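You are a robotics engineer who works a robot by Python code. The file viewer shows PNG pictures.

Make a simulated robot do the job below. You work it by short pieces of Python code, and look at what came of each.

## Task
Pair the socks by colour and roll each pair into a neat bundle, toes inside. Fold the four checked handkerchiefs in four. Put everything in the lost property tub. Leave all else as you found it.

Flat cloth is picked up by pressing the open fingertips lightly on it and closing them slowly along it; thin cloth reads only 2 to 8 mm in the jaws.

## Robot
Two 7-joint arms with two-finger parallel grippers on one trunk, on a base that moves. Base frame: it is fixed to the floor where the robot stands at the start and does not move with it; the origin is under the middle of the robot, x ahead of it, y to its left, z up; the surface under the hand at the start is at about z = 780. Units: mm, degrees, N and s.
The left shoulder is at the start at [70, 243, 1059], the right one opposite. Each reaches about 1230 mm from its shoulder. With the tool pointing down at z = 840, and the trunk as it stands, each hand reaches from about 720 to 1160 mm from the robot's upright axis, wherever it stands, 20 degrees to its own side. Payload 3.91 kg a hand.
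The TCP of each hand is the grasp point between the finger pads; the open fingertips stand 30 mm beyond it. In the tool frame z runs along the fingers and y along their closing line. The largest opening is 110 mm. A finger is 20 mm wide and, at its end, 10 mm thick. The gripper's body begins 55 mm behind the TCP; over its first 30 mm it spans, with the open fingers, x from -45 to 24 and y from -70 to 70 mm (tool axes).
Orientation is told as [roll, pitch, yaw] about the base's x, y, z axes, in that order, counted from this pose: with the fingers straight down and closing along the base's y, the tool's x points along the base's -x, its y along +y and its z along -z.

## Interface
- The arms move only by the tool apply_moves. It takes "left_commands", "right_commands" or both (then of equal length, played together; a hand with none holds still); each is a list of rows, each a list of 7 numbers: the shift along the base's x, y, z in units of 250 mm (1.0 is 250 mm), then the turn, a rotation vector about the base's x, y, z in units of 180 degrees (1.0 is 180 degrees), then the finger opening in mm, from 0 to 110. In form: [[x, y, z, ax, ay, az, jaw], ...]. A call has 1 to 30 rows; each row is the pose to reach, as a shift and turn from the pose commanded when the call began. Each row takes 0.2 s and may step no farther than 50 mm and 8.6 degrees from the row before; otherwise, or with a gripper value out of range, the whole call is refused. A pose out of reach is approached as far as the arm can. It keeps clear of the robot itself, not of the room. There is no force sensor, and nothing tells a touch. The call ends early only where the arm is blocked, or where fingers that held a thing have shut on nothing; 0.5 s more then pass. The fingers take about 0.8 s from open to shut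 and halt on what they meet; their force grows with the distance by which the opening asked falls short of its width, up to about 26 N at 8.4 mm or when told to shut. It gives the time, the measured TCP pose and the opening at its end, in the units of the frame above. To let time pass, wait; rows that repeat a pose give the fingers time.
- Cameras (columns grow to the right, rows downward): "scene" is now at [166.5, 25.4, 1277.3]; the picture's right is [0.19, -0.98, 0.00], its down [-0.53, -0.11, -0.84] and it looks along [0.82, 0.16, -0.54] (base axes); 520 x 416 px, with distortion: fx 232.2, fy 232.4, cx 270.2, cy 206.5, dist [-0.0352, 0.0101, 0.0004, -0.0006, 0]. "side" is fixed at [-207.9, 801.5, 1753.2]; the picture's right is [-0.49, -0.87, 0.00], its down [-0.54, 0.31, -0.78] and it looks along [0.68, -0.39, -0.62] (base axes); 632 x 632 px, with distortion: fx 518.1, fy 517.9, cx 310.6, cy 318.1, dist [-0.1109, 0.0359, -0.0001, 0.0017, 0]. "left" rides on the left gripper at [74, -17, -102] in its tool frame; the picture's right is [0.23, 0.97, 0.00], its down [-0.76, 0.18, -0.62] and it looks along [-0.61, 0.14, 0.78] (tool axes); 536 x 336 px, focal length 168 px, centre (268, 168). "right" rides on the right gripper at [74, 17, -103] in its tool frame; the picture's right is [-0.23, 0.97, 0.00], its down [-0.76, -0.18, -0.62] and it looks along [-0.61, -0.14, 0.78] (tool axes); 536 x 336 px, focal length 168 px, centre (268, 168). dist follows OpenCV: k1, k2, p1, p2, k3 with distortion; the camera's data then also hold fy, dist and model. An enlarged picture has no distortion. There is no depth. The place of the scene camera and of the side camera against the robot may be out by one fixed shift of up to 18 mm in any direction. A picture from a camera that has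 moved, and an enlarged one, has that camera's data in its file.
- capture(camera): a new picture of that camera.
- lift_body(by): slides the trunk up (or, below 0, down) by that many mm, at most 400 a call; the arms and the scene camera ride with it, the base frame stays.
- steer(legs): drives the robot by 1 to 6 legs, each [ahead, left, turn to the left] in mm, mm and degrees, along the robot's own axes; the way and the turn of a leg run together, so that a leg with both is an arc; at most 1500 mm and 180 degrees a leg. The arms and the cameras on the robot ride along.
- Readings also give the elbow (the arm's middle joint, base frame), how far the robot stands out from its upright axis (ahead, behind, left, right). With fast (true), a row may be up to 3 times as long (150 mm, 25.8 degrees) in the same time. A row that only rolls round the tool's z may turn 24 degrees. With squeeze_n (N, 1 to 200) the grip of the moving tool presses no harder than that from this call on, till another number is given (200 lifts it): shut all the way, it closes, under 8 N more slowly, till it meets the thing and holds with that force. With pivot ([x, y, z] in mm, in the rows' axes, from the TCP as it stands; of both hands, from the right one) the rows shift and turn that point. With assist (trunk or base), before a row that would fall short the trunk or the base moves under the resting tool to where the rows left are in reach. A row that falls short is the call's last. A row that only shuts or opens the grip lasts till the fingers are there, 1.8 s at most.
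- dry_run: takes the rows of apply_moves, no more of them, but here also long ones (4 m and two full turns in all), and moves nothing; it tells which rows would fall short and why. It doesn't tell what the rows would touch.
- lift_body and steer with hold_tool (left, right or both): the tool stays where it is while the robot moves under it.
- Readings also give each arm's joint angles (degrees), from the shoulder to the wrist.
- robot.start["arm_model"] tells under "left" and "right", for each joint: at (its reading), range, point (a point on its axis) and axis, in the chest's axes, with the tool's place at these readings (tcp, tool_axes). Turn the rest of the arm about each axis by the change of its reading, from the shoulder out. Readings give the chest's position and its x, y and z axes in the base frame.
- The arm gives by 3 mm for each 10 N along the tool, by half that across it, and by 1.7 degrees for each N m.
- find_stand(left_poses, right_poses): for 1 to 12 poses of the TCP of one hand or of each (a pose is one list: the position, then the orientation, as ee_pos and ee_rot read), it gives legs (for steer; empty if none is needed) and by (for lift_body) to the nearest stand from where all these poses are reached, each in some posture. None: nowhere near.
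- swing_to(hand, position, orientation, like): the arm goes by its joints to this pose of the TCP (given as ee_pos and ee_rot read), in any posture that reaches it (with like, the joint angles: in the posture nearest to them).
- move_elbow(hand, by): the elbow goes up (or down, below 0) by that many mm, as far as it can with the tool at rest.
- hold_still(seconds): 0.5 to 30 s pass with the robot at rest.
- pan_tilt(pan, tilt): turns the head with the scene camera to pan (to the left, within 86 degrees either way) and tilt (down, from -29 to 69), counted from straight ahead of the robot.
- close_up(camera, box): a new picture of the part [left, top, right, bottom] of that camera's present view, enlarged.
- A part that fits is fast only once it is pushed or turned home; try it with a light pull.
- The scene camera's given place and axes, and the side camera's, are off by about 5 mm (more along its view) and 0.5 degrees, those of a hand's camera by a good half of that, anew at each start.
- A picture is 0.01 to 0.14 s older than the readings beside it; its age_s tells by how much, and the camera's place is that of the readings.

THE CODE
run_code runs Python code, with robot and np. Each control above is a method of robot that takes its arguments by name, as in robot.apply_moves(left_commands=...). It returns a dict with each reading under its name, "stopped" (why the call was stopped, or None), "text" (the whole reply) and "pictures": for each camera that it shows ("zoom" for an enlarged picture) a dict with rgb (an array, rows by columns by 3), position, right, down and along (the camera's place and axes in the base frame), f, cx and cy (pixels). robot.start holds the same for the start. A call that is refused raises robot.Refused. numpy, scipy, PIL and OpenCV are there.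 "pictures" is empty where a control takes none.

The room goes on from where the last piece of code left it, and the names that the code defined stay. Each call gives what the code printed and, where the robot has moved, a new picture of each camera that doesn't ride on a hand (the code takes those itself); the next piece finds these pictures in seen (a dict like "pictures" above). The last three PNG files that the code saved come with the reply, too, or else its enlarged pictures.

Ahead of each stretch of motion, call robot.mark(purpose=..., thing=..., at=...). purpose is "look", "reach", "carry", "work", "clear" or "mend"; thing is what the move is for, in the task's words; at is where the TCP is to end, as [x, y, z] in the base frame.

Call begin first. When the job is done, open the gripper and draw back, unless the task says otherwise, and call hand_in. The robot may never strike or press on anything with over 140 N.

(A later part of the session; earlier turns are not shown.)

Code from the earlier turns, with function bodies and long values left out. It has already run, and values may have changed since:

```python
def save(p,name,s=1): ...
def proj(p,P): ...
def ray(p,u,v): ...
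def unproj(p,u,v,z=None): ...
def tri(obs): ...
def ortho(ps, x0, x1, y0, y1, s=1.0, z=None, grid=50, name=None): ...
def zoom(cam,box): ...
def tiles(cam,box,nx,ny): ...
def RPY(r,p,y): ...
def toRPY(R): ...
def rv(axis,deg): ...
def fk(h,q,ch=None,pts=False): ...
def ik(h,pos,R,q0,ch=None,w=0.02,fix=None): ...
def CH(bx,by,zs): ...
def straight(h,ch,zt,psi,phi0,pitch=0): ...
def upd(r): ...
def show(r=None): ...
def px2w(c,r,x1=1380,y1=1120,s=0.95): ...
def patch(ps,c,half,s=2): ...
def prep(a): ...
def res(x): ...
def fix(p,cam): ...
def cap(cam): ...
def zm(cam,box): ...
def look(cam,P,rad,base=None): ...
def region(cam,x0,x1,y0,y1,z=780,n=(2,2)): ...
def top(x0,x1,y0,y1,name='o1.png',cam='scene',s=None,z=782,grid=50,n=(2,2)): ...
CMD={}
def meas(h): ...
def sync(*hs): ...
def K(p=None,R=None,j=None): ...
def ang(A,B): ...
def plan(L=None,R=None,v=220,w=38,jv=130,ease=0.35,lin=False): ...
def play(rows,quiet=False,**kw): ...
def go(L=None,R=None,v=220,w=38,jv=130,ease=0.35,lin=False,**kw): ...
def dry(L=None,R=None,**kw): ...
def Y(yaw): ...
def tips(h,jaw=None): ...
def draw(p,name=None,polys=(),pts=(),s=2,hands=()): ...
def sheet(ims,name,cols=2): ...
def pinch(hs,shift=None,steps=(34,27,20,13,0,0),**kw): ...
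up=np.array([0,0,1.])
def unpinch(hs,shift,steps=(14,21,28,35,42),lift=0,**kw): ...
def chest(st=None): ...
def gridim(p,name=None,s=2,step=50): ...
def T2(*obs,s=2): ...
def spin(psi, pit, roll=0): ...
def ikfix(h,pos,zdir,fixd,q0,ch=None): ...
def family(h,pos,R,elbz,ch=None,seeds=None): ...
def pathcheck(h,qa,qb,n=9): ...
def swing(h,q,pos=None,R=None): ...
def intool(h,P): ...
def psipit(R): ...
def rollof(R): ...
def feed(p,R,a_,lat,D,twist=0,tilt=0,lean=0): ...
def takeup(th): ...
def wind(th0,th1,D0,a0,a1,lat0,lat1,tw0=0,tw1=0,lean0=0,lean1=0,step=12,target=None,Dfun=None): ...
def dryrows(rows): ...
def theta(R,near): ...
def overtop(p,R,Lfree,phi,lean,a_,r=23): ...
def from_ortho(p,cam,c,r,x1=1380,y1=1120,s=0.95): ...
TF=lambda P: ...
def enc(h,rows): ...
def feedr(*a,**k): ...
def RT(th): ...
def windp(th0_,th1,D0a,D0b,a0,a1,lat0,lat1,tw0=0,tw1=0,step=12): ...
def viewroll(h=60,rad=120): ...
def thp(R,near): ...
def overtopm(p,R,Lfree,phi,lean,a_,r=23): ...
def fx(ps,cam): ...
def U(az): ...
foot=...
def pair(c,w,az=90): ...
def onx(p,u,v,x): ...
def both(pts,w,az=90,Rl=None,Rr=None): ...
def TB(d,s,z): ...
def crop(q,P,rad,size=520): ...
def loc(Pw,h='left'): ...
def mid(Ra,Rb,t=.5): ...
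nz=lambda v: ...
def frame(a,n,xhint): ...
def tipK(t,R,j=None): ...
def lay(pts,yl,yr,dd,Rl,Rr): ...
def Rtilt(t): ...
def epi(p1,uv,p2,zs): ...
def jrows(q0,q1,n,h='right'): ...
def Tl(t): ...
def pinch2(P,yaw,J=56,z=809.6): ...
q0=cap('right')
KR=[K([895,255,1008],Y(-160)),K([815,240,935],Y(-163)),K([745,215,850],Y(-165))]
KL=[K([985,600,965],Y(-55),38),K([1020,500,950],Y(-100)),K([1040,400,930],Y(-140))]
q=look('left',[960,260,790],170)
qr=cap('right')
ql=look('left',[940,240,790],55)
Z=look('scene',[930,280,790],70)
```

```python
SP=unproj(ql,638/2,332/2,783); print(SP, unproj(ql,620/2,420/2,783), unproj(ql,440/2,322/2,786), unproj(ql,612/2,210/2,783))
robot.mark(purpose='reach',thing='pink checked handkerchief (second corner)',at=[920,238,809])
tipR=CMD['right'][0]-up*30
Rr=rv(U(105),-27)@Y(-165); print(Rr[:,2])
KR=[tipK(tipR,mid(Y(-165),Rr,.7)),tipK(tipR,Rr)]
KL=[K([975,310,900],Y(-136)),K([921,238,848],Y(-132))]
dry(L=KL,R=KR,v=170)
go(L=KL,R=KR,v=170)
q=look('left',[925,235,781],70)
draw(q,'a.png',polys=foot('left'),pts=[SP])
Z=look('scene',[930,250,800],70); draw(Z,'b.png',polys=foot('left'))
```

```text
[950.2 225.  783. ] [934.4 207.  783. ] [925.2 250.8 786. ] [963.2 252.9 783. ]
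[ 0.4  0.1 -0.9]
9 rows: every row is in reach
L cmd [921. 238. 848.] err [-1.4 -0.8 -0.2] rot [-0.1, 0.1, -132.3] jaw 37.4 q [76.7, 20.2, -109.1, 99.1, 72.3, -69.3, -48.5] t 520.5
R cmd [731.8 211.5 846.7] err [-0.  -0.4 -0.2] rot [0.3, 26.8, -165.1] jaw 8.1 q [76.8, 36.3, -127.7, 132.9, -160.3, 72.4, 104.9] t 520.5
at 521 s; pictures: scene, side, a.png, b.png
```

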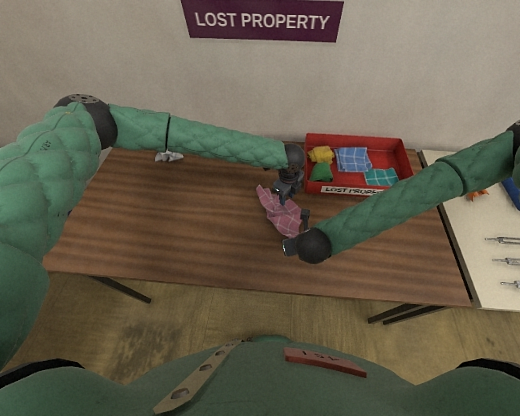

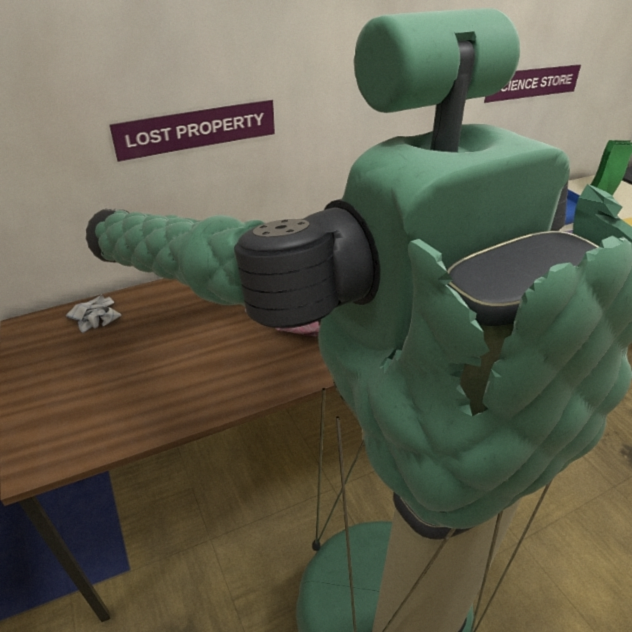

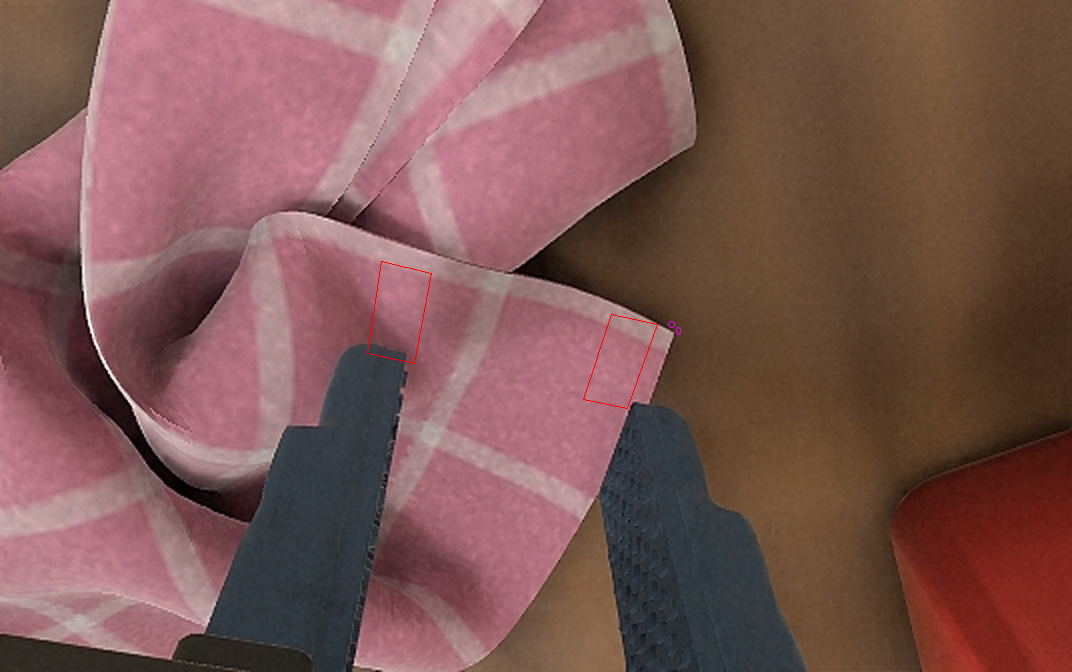

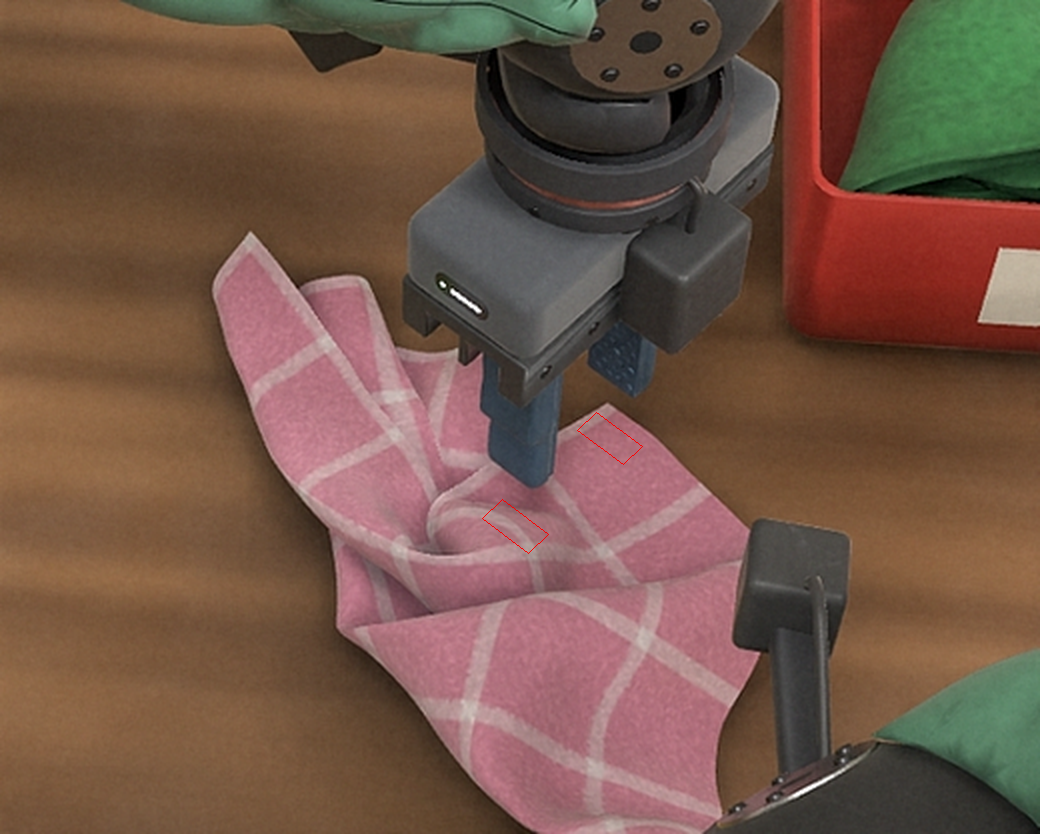

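```python
P=np.array([921,238,0])+5.0*U(-42)+2*U(48)
go(L=[K(P+up*826,Y(-131),33),K(P+up*809.3)],v=[100,45])
pinch(['left'],{'left':U(139)[:2]},steps=(27,21,14,0,0))
robot.mark(purpose='work',thing='pink checked handkerchief (lift and spread by two corners)',at=[722,450,1110])
go(L=[K(CMD['left'][0]+[0,3,40])],v=100)
q=look('left',CMD['left'][0]-up*30,70); draw(q,'a.png')
Z=look('scene',[900,250,810],120); draw(Z,'b.png')
```

```text
L cmd [926.1 236.1 809.3] err [-0.4 -1.8  2.3] rot [-0.1, 0.1, -131.2] jaw 32.6 q [74.1, 19.1, -109.4, 95.5, 70.8, -67.8, -48.9] t 522.4
L cmd [915.9 245.  809.3] err [-0.2 -2.   2.4] rot [0.0, 0.2, -131.2] jaw 1.9 q [74.6, 20.0, -110.4, 97.3, 70.3, -67.2, -47.7] t 523.6
L cmd [915.9 248.  849.3] err [-1.   0.   0.6] rot [-0.1, 0.0, -131.2] jaw 1.9 q [76.7, 21.5, -109.0, 100.5, 71.9, -69.4, -47.3] t 525.4
at 525 s; pictures: scene, side, a.png, b.png
```

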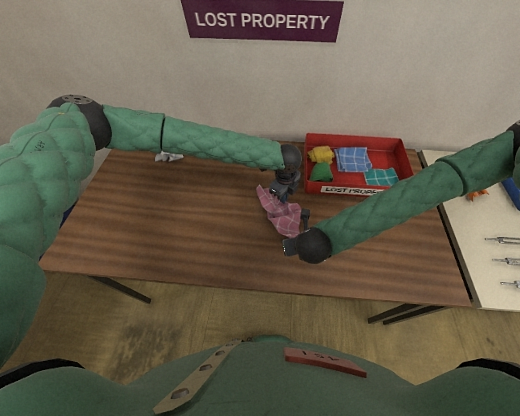

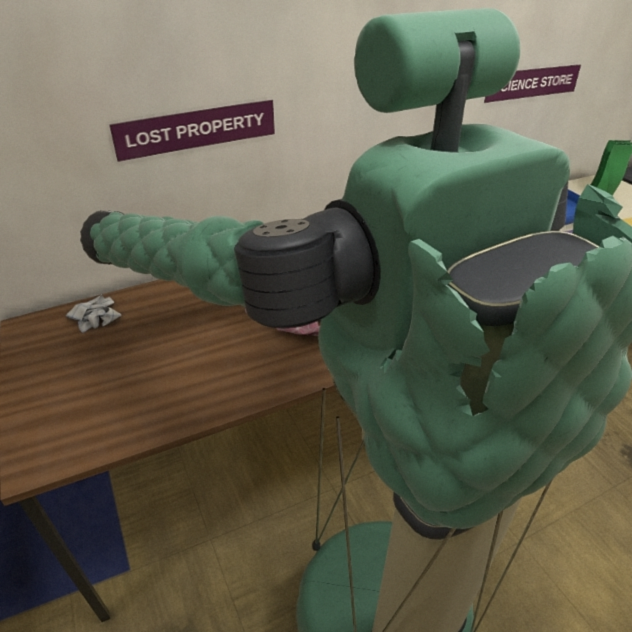

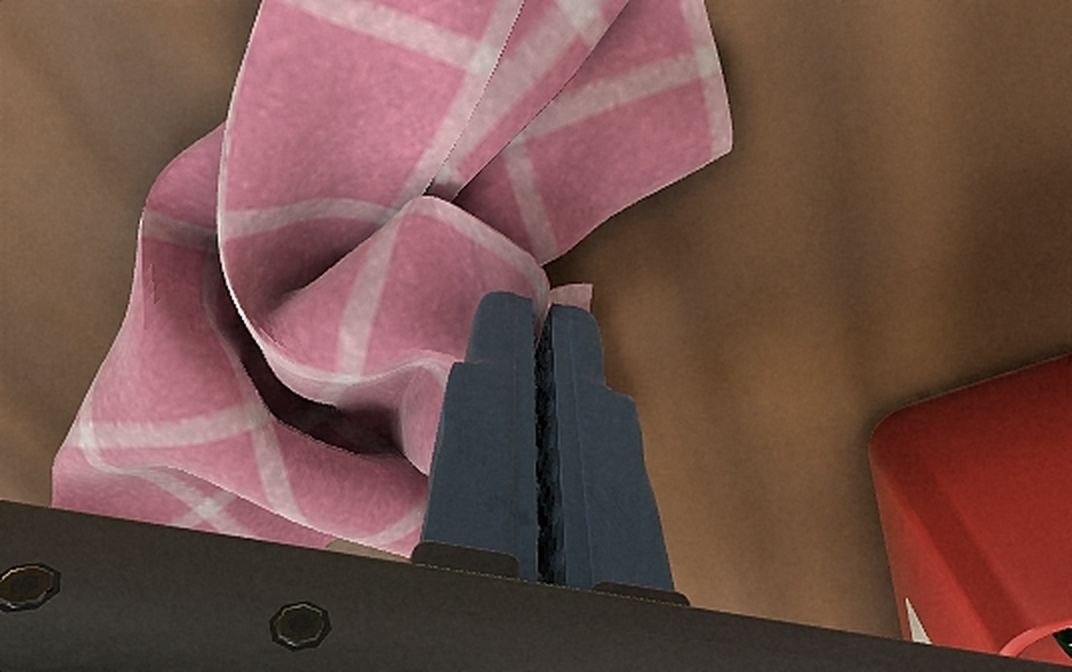

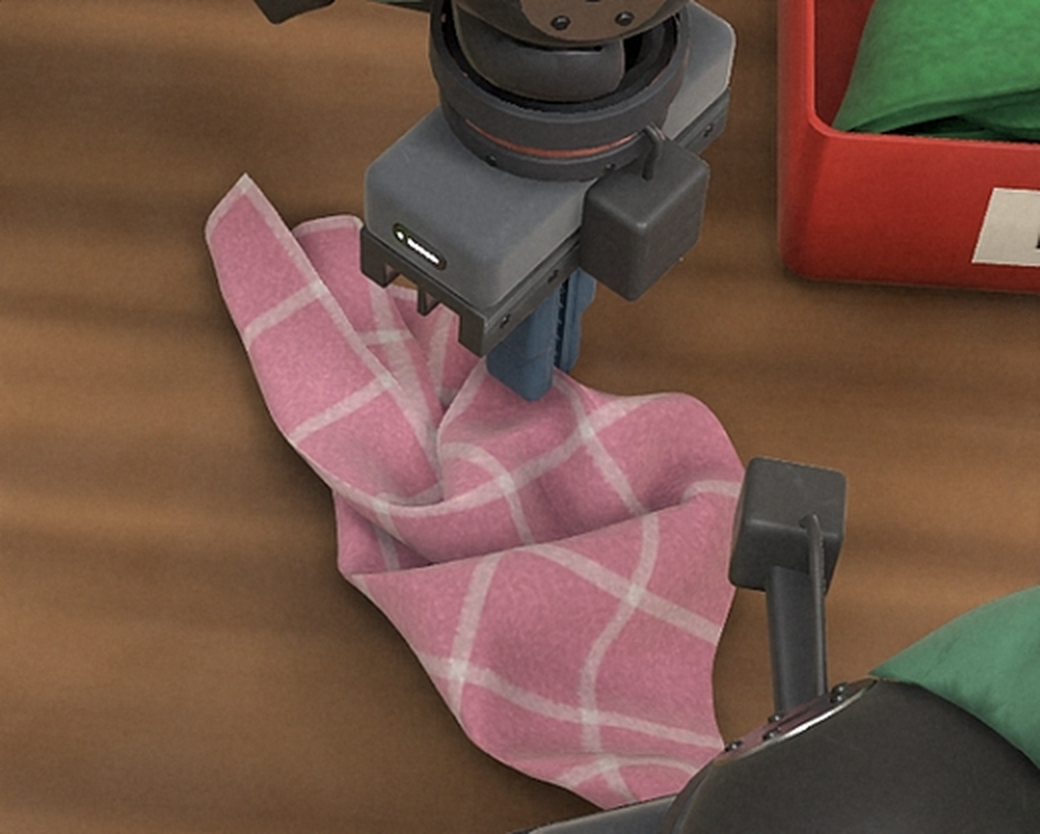

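```python
KR=[tipK([742,216,890],rv(U(120),-15)@Y(-150)),tipK([732,220,1005],Y(-118)),tipK([722,225,1100],Y(-90))]
KL=[tipK([915,325,890],Y(-126)),tipK([835,430,1005],Y(-110)),tipK([722,470,1100],Y(-90))]
dry(L=KL,R=KR,v=170)
go(L=KL,R=KR,v=170)
Z=look('scene',[722,350,960],250); draw(Z,'b.png')
sheet([cap('left'),cap('right')],'a.png')
```

```text
15 rows: every row is in reach
L cmd [ 722.  470. 1130.] err [-1.3 -0.8  0.7] rot [0.1, -0.2, -90.2] jaw 1.9 q [95.1, 55.4, -101.1, 143.9, 85.5, -83.4, -2.4] t 529.6
R cmd [ 722.  225. 1130.] err [-0.9 -0.6 -0.5] rot [0.2, 0.1, -90.4] jaw 8.1 q [114.7, 34.7, -120.5, 140.6, -89.5, 64.6, 11.5] t 529.6
at 531 s; pictures: scene, side, b.png, a.png
```

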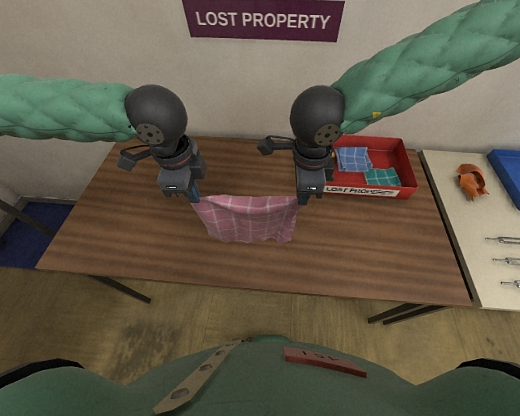

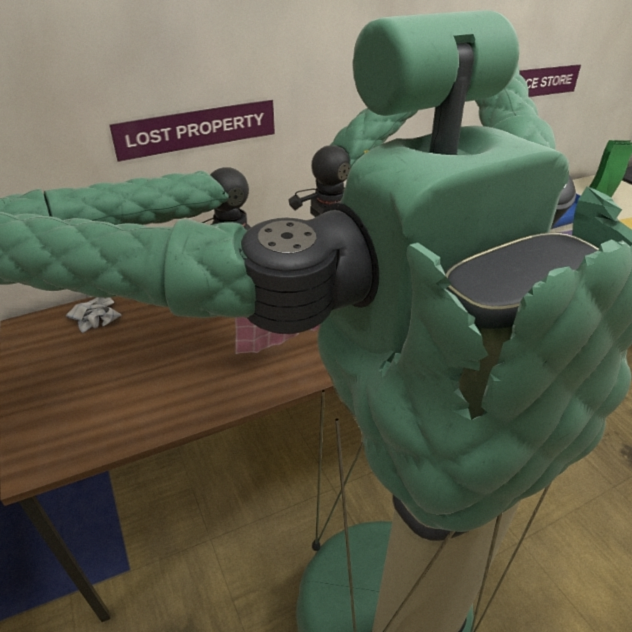

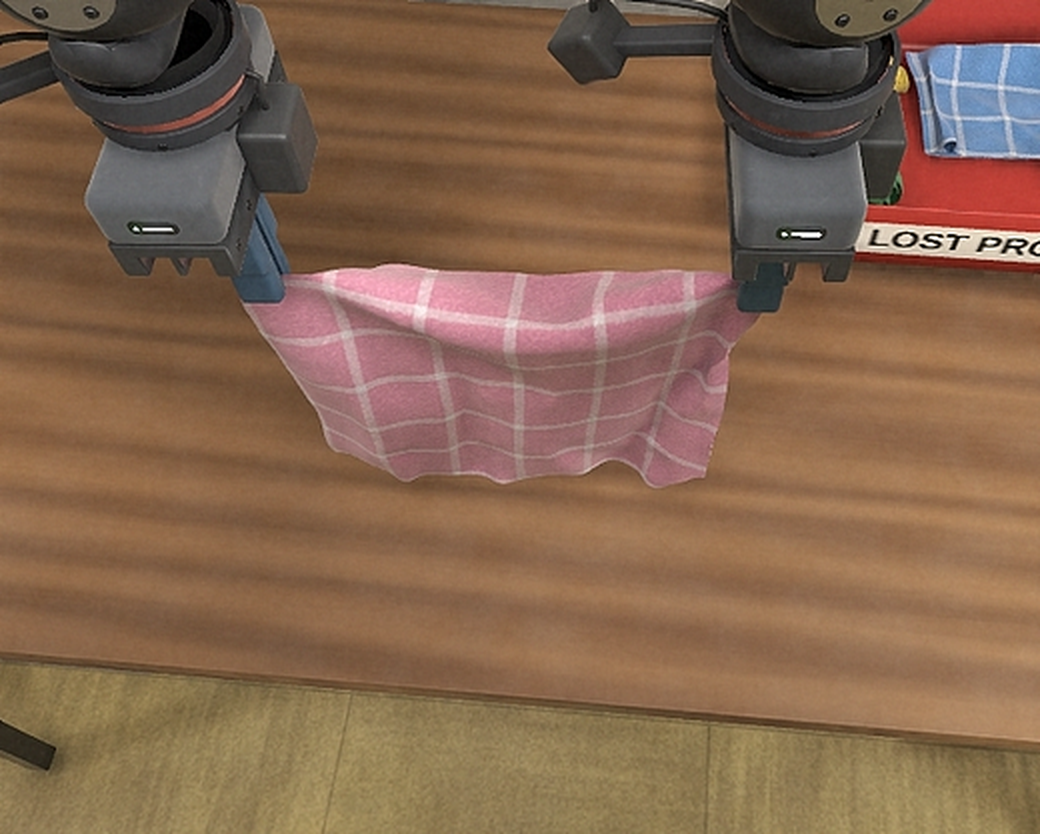

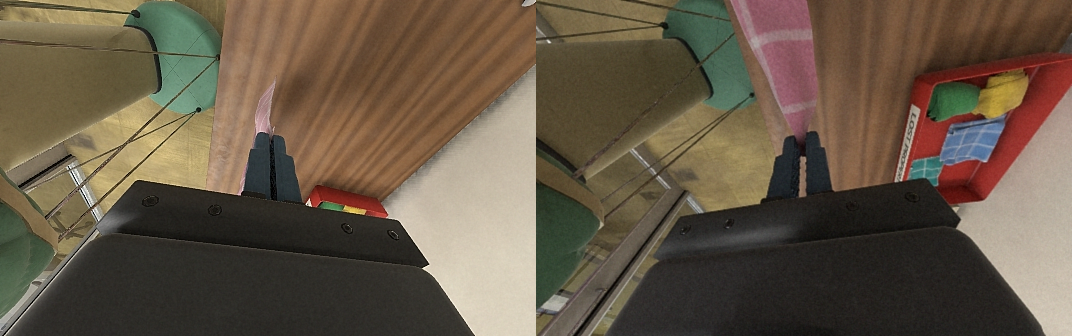

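```python
robot.mark(purpose='work',thing='pink checked handkerchief (lay it flat)',at=[1010,225,852])
KL,KR=lay([(728,1045,0),(775,1005,-15),(850,945,-35),(935,875,-60),(1010,822,-80)],472,225,-6,Y(-90),Y(-90))
go(L=KL,R=KR,v=150)
ps=top(700,1100,150,550,name='o1.png')
Z=look('scene',[880,350,790],190); draw(Z,'b.png')
```

```text
L cmd [1015.9  472.   853. ] err [-0.9 -0.4  0.4] rot [0.2, -0.2, -90.2] jaw 1.9 q [77.7, 38.8, -107.1, 96.0, 76.2, -66.1, -29.2] t 535.8
R cmd [1010.  225.  852.] err [ 0.5  0.2 -0.5] rot [0.3, 0.0, -89.9] jaw 7.8 q [89.1, 25.6, -124.2, 94.5, -95.1, 55.2, -18.6] t 535.8
at 536 s; pictures: scene, side, o1.png, b.png
```

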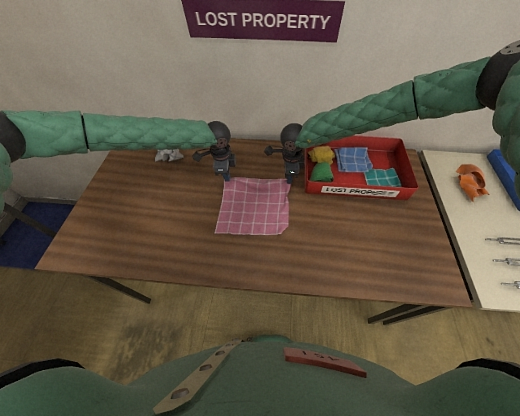

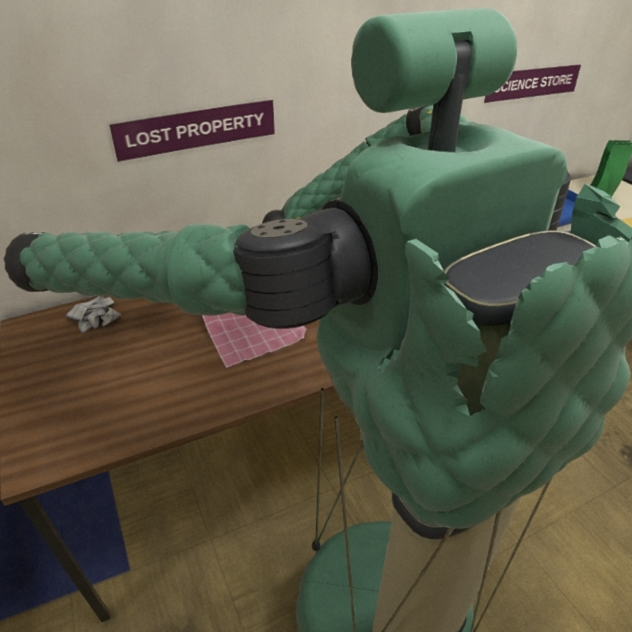

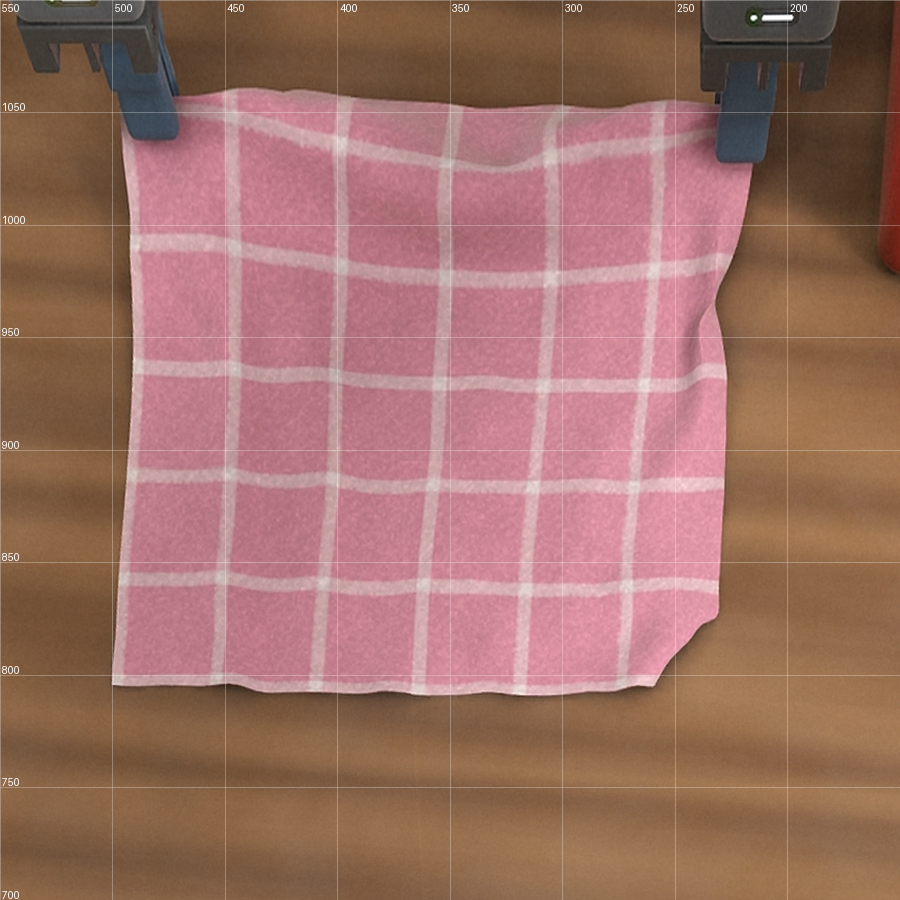

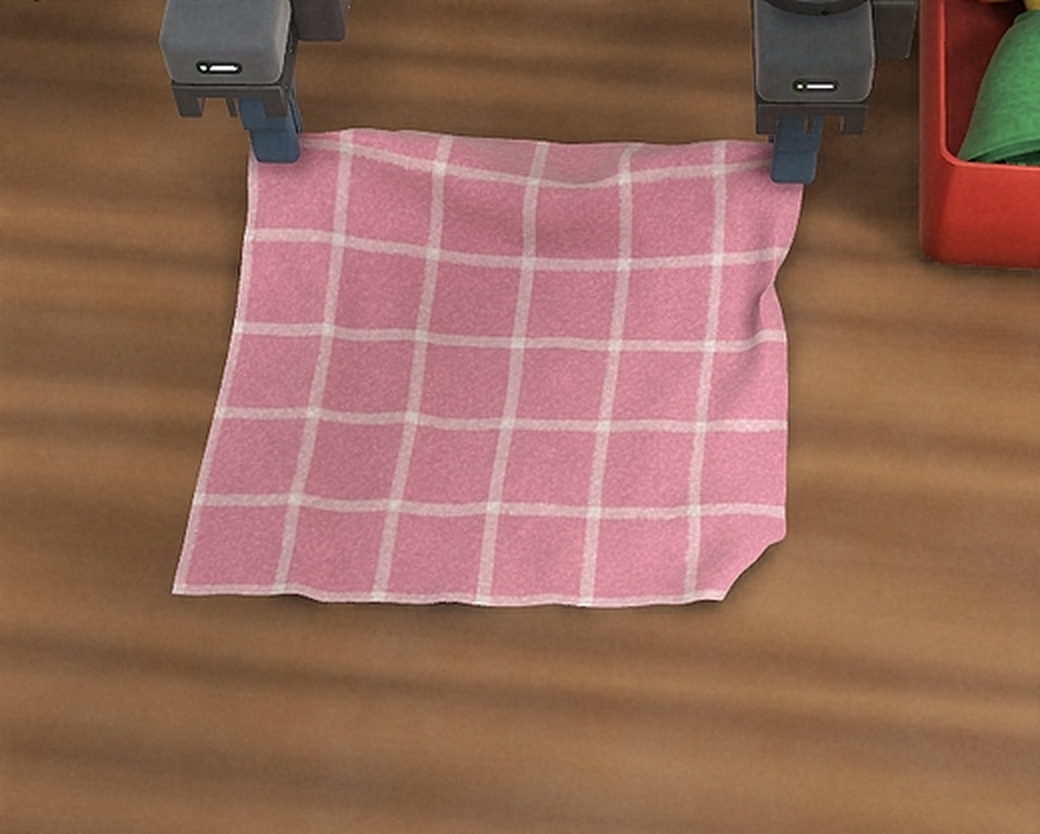

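```python
robot.mark(purpose='work',thing='pink checked handkerchief (draw the tucked corner out)',at=[1085,242,842])
KL,KR=lay([(1085,812,-85)],490,242,-4,Y(-90),Y(-90))
go(L=KL,R=KR,v=110)
ps=top(780,1180,150,550,name='o1.png')
Z=look('scene',[900,260,790],90); draw(Z,'b.png')
```

```text
L cmd [1089.   490.   842.3] err [-1.1 -0.2  0.2] rot [0.2, -0.2, -90.2] jaw 1.9 q [76.9, 35.4, -105.5, 84.4, 80.2, -65.6, -38.2] t 537.5
R cmd [1085.  242.  842.] err [-0.4  0.2 -0.5] rot [0.3, 0.0, -89.9] jaw 7.8 q [86.2, 21.4, -121.2, 82.0, -90.1, 56.8, -27.6] t 537.5
at 538 s; pictures: scene, side, o1.png, b.png
```

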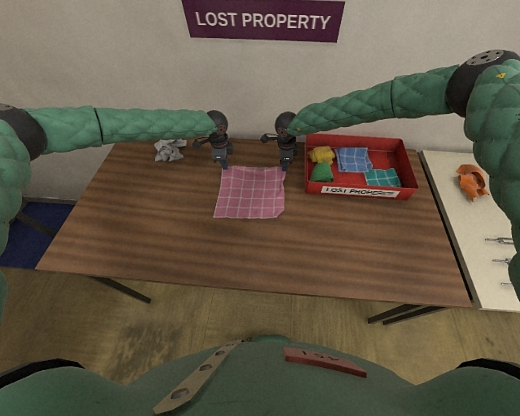

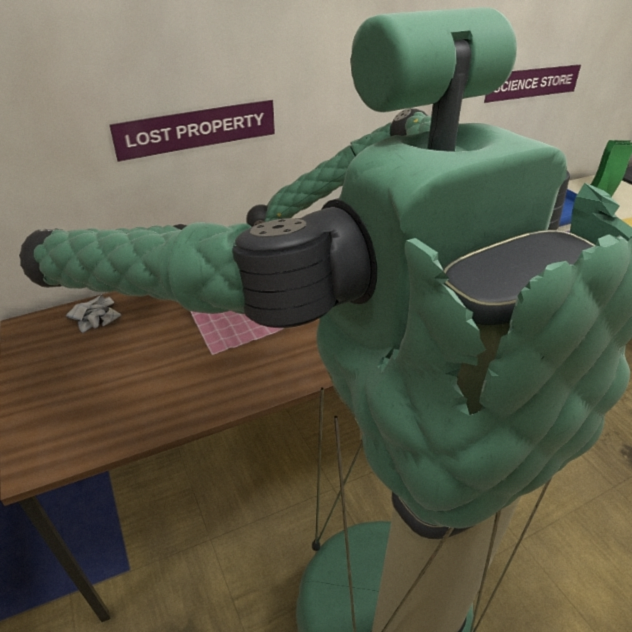

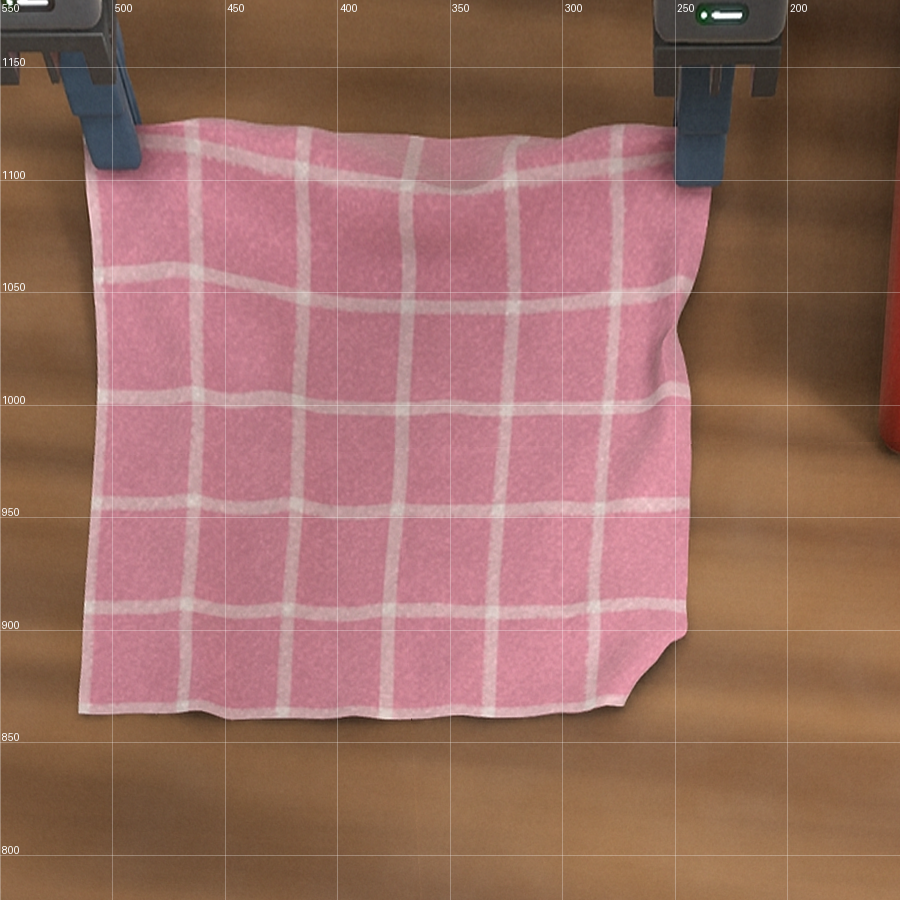

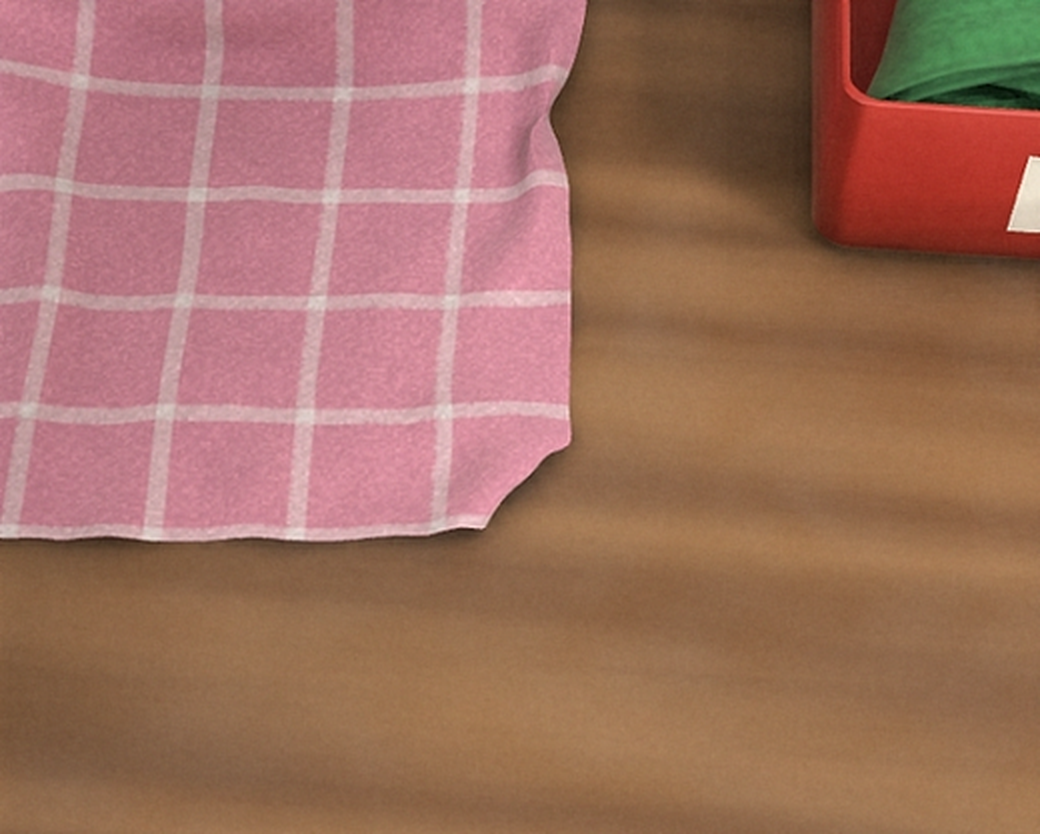

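```python
robot.mark(purpose='mend',thing='pink checked handkerchief (lift it to lay it the other way, freeing the tucked corner)',at=[1080,242,1100])
KL,KR=lay([(1070,900,-45),(1068,1000,-15),(1080,1070,0)],490,242,-4,Y(-90),Y(-90))
go(L=KL,R=KR,v=170)
Z=look('scene',[1080,365,940],200); draw(Z,'b.png')
sheet([cap('left'),cap('right')],'a.png')
```

```text
L cmd [1080.  490. 1104.] err [-0.7  0.6  0.2] rot [0.2, -0.2, -90.2] jaw 1.9 q [92.8, 41.5, -100.1, 96.8, 90.5, -80.9, -35.6] t 540.3
R cmd [1080.  242. 1100.] err [ 0.2  0.7 -0.2] rot [0.3, 0.0, -89.9] jaw 7.8 q [103.2, 27.1, -115.5, 93.8, -79.8, 69.8, -27.1] t 540.3
at 542 s; pictures: scene, side, b.png, a.png
```

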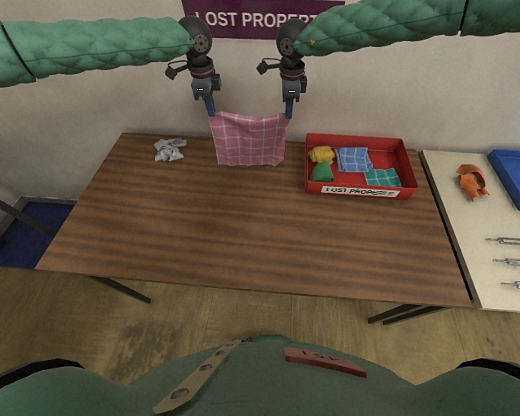

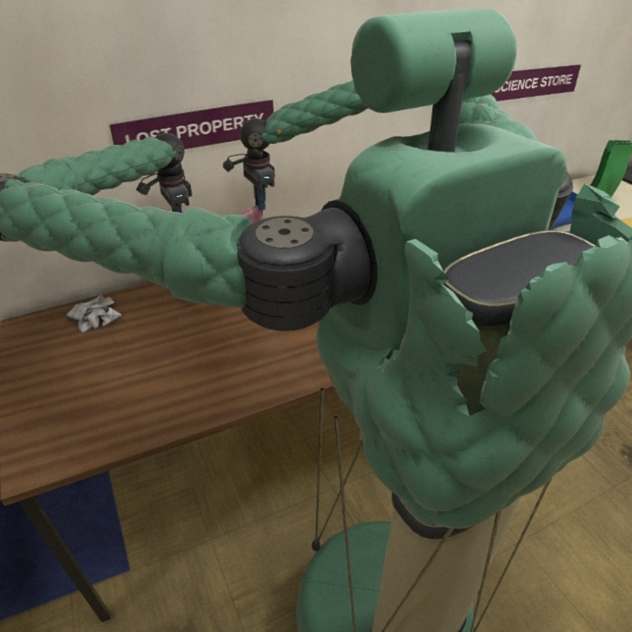

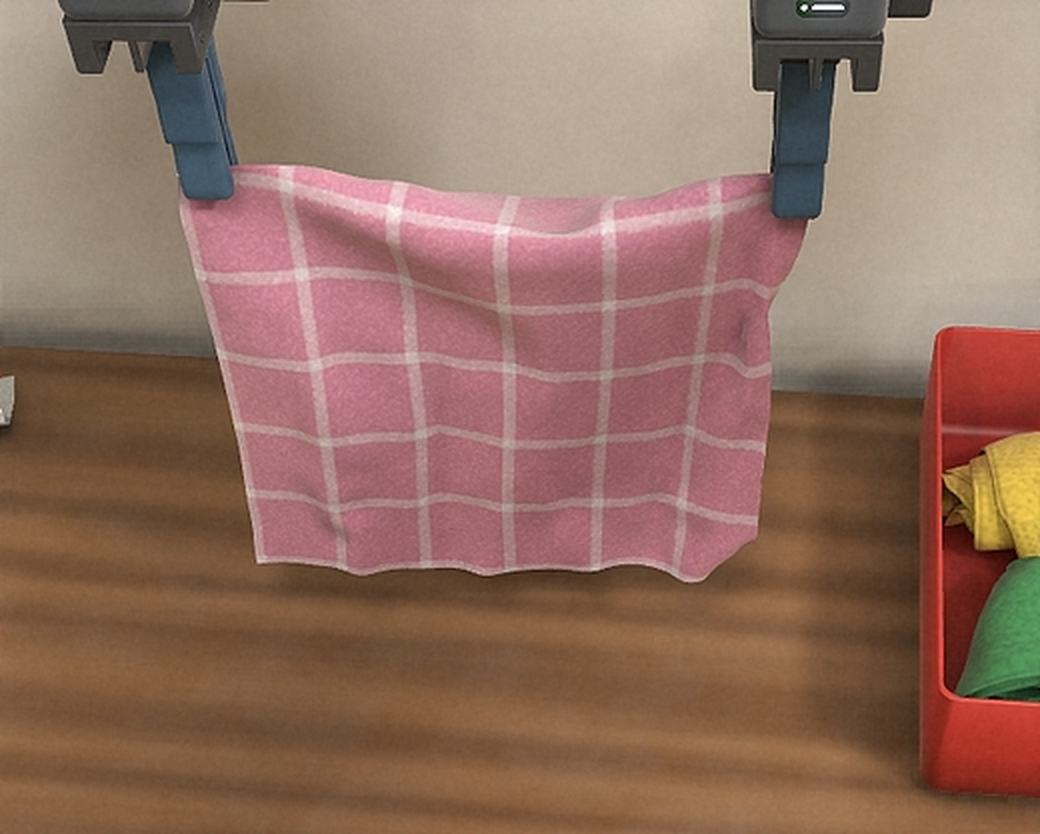

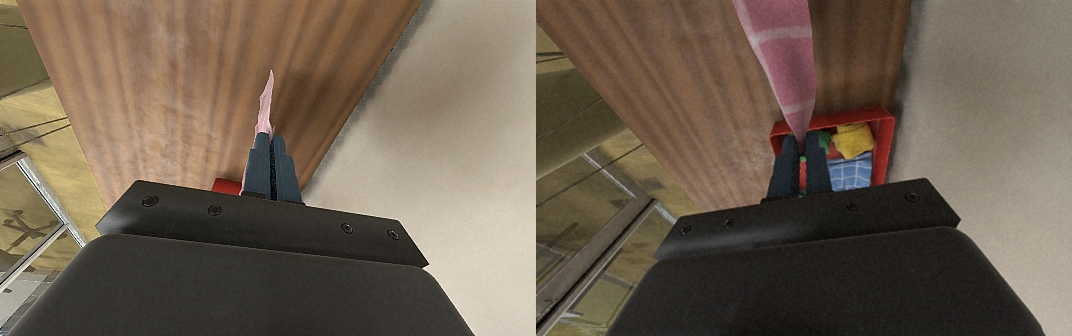

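```python
robot.mark(purpose='work',thing='pink checked handkerchief (lay it flat)',at=[770,242,875])
KL,KR=lay([(1068,1042,0),(1020,1005,15),(945,958,35),(860,900,55),(775,845,72)],490,242,-4,Y(-90),Y(-90))
go(L=KL,R=KR,v=160)
ps=top(720,1120,150,550,name='o1.png')
Z=look('scene',[930,330,790],150); draw(Z,'b.png')
sheet([cap('left'),cap('right')],'a.png')
```

```text
L cmd [771.2 490.  876.2] err [-0.8  0.3  0.4] rot [0.2, -0.3, -90.2] jaw 1.9 q [76.1, 51.9, -112.8, 127.4, 60.5, -69.4, -7.9] t 545.2
R cmd [775. 242. 875.] err [-0.3  0.4  0.1] rot [0.4, 0.0, -89.9] jaw 7.8 q [90.1, 28.4, -128.2, 123.3, -114.3, 59.0, 12.5] t 545.2
at 545 s; pictures: scene, side, o1.png, b.png, a.png
```

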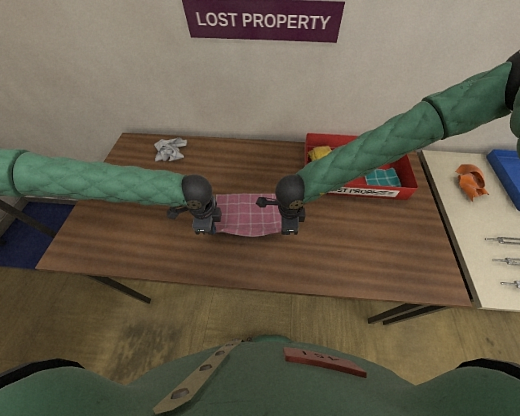

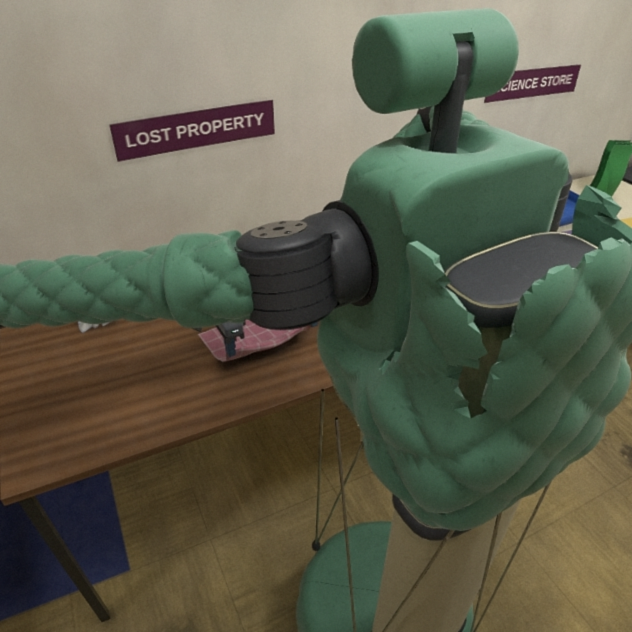

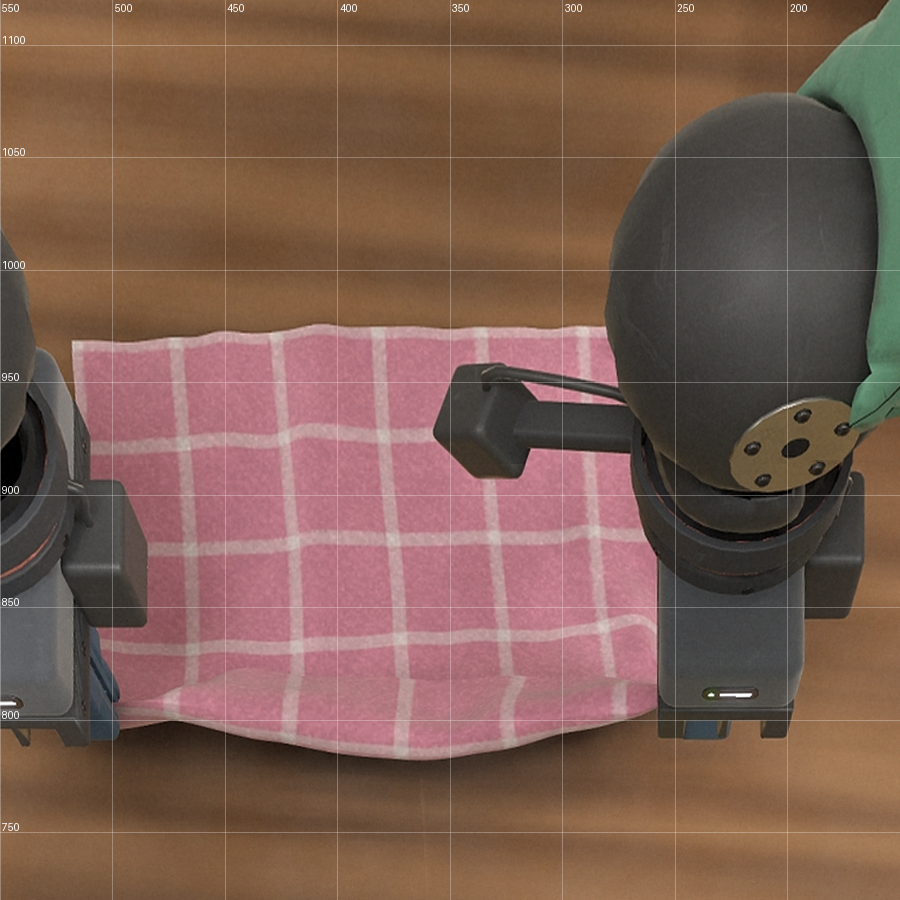

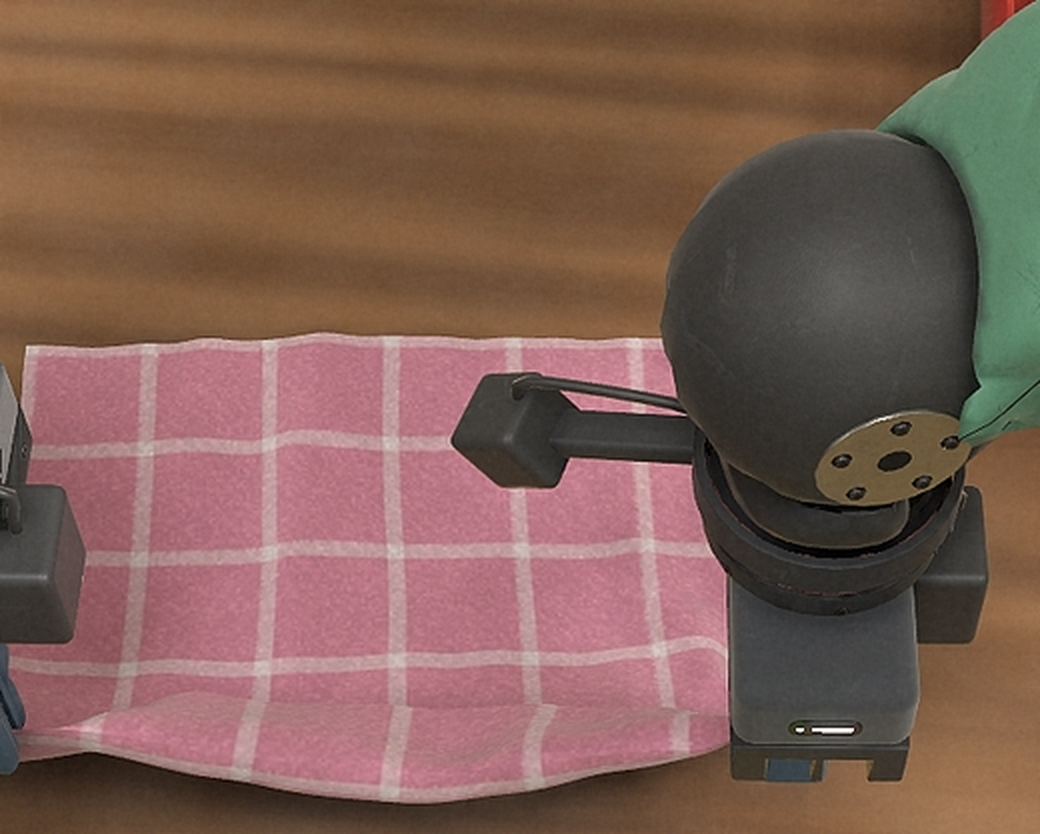

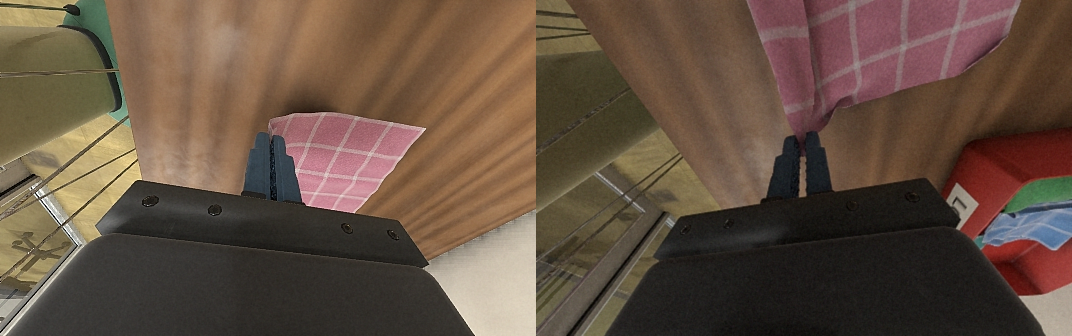

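```python
q=look('right',[955,265,785],60); draw(q,'a.png')
ortho([cap('right')],800,1020,200,420,s=3,name='o1.png',grid=20)
```

```text
at 545 s; pictures: a.png, o1.png
```

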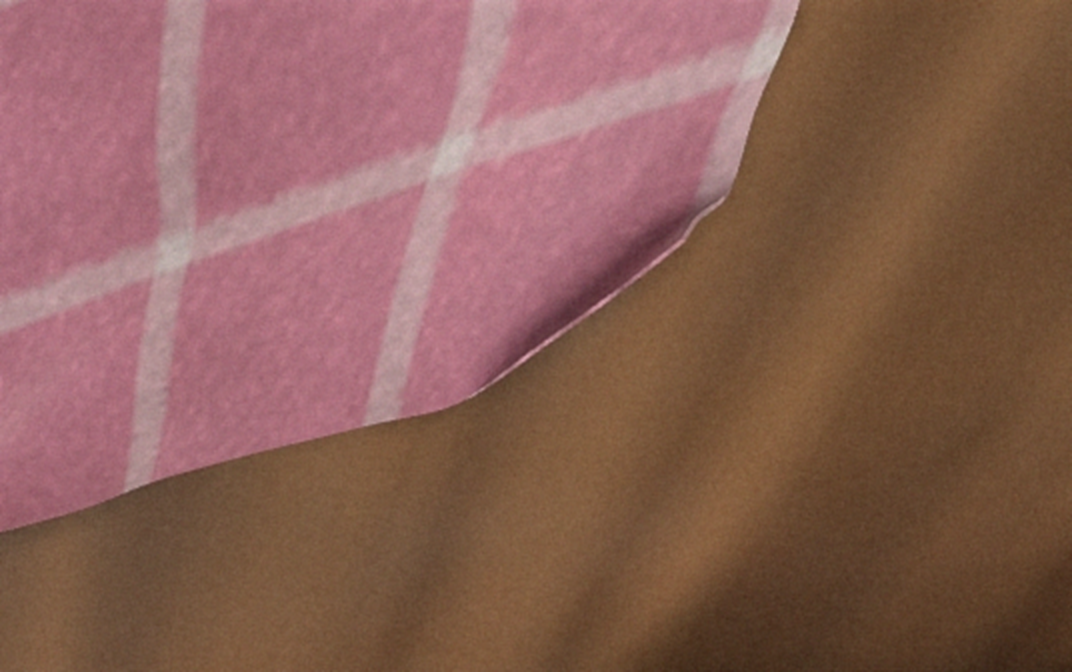

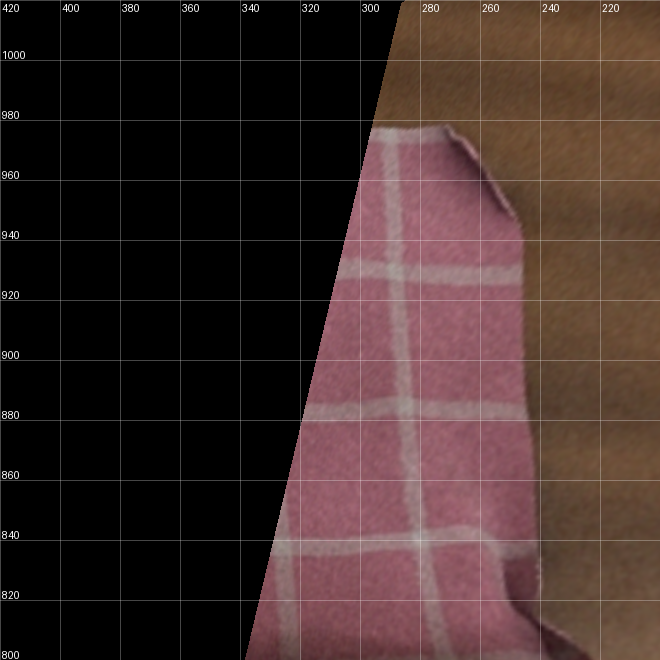

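```python
robot.mark(purpose='work',thing='pink checked handkerchief (first fold)',at=[931,257,822])
pts=[(792,861),(838,869),(882,851),(914,818),(928,793)]
KL=[];KR=[]
for i,(x,z) in enumerate(pts):
    f=(i+1)/len(pts); f=min(1,f*1.3)
    KL.append(tipK([x-2,490+17*f,z+2*(1-f)],Y(-88))); KR.append(tipK([x+3*f,242+15*f,z],Y(-88)))
go(L=KL,R=KR,v=130)
ps=top(760,1060,200,560,name='o1.png',grid=20)
ql=look('left',[940,505,785],70); qr=look('right',[945,260,785],70)
draw(ql,'a.png'); draw(qr,'b.png')
```

```text
L cmd [926. 507. 823.] err [-0.7 -0.2  0.1] rot [0.1, 0.0, -87.9] jaw 1.9 q [75.7, 45.3, -110.5, 106.1, 69.3, -64.0, -20.9] t 547.6
R cmd [931. 257. 823.] err [-0.7  0.2 -0.1] rot [0.3, 0.0, -88.0] jaw 7.8 q [87.7, 23.8, -126.6, 101.7, -102.5, 53.8, -8.4] t 547.6
at 548 s; pictures: scene, side, o1.png, a.png, b.png
```

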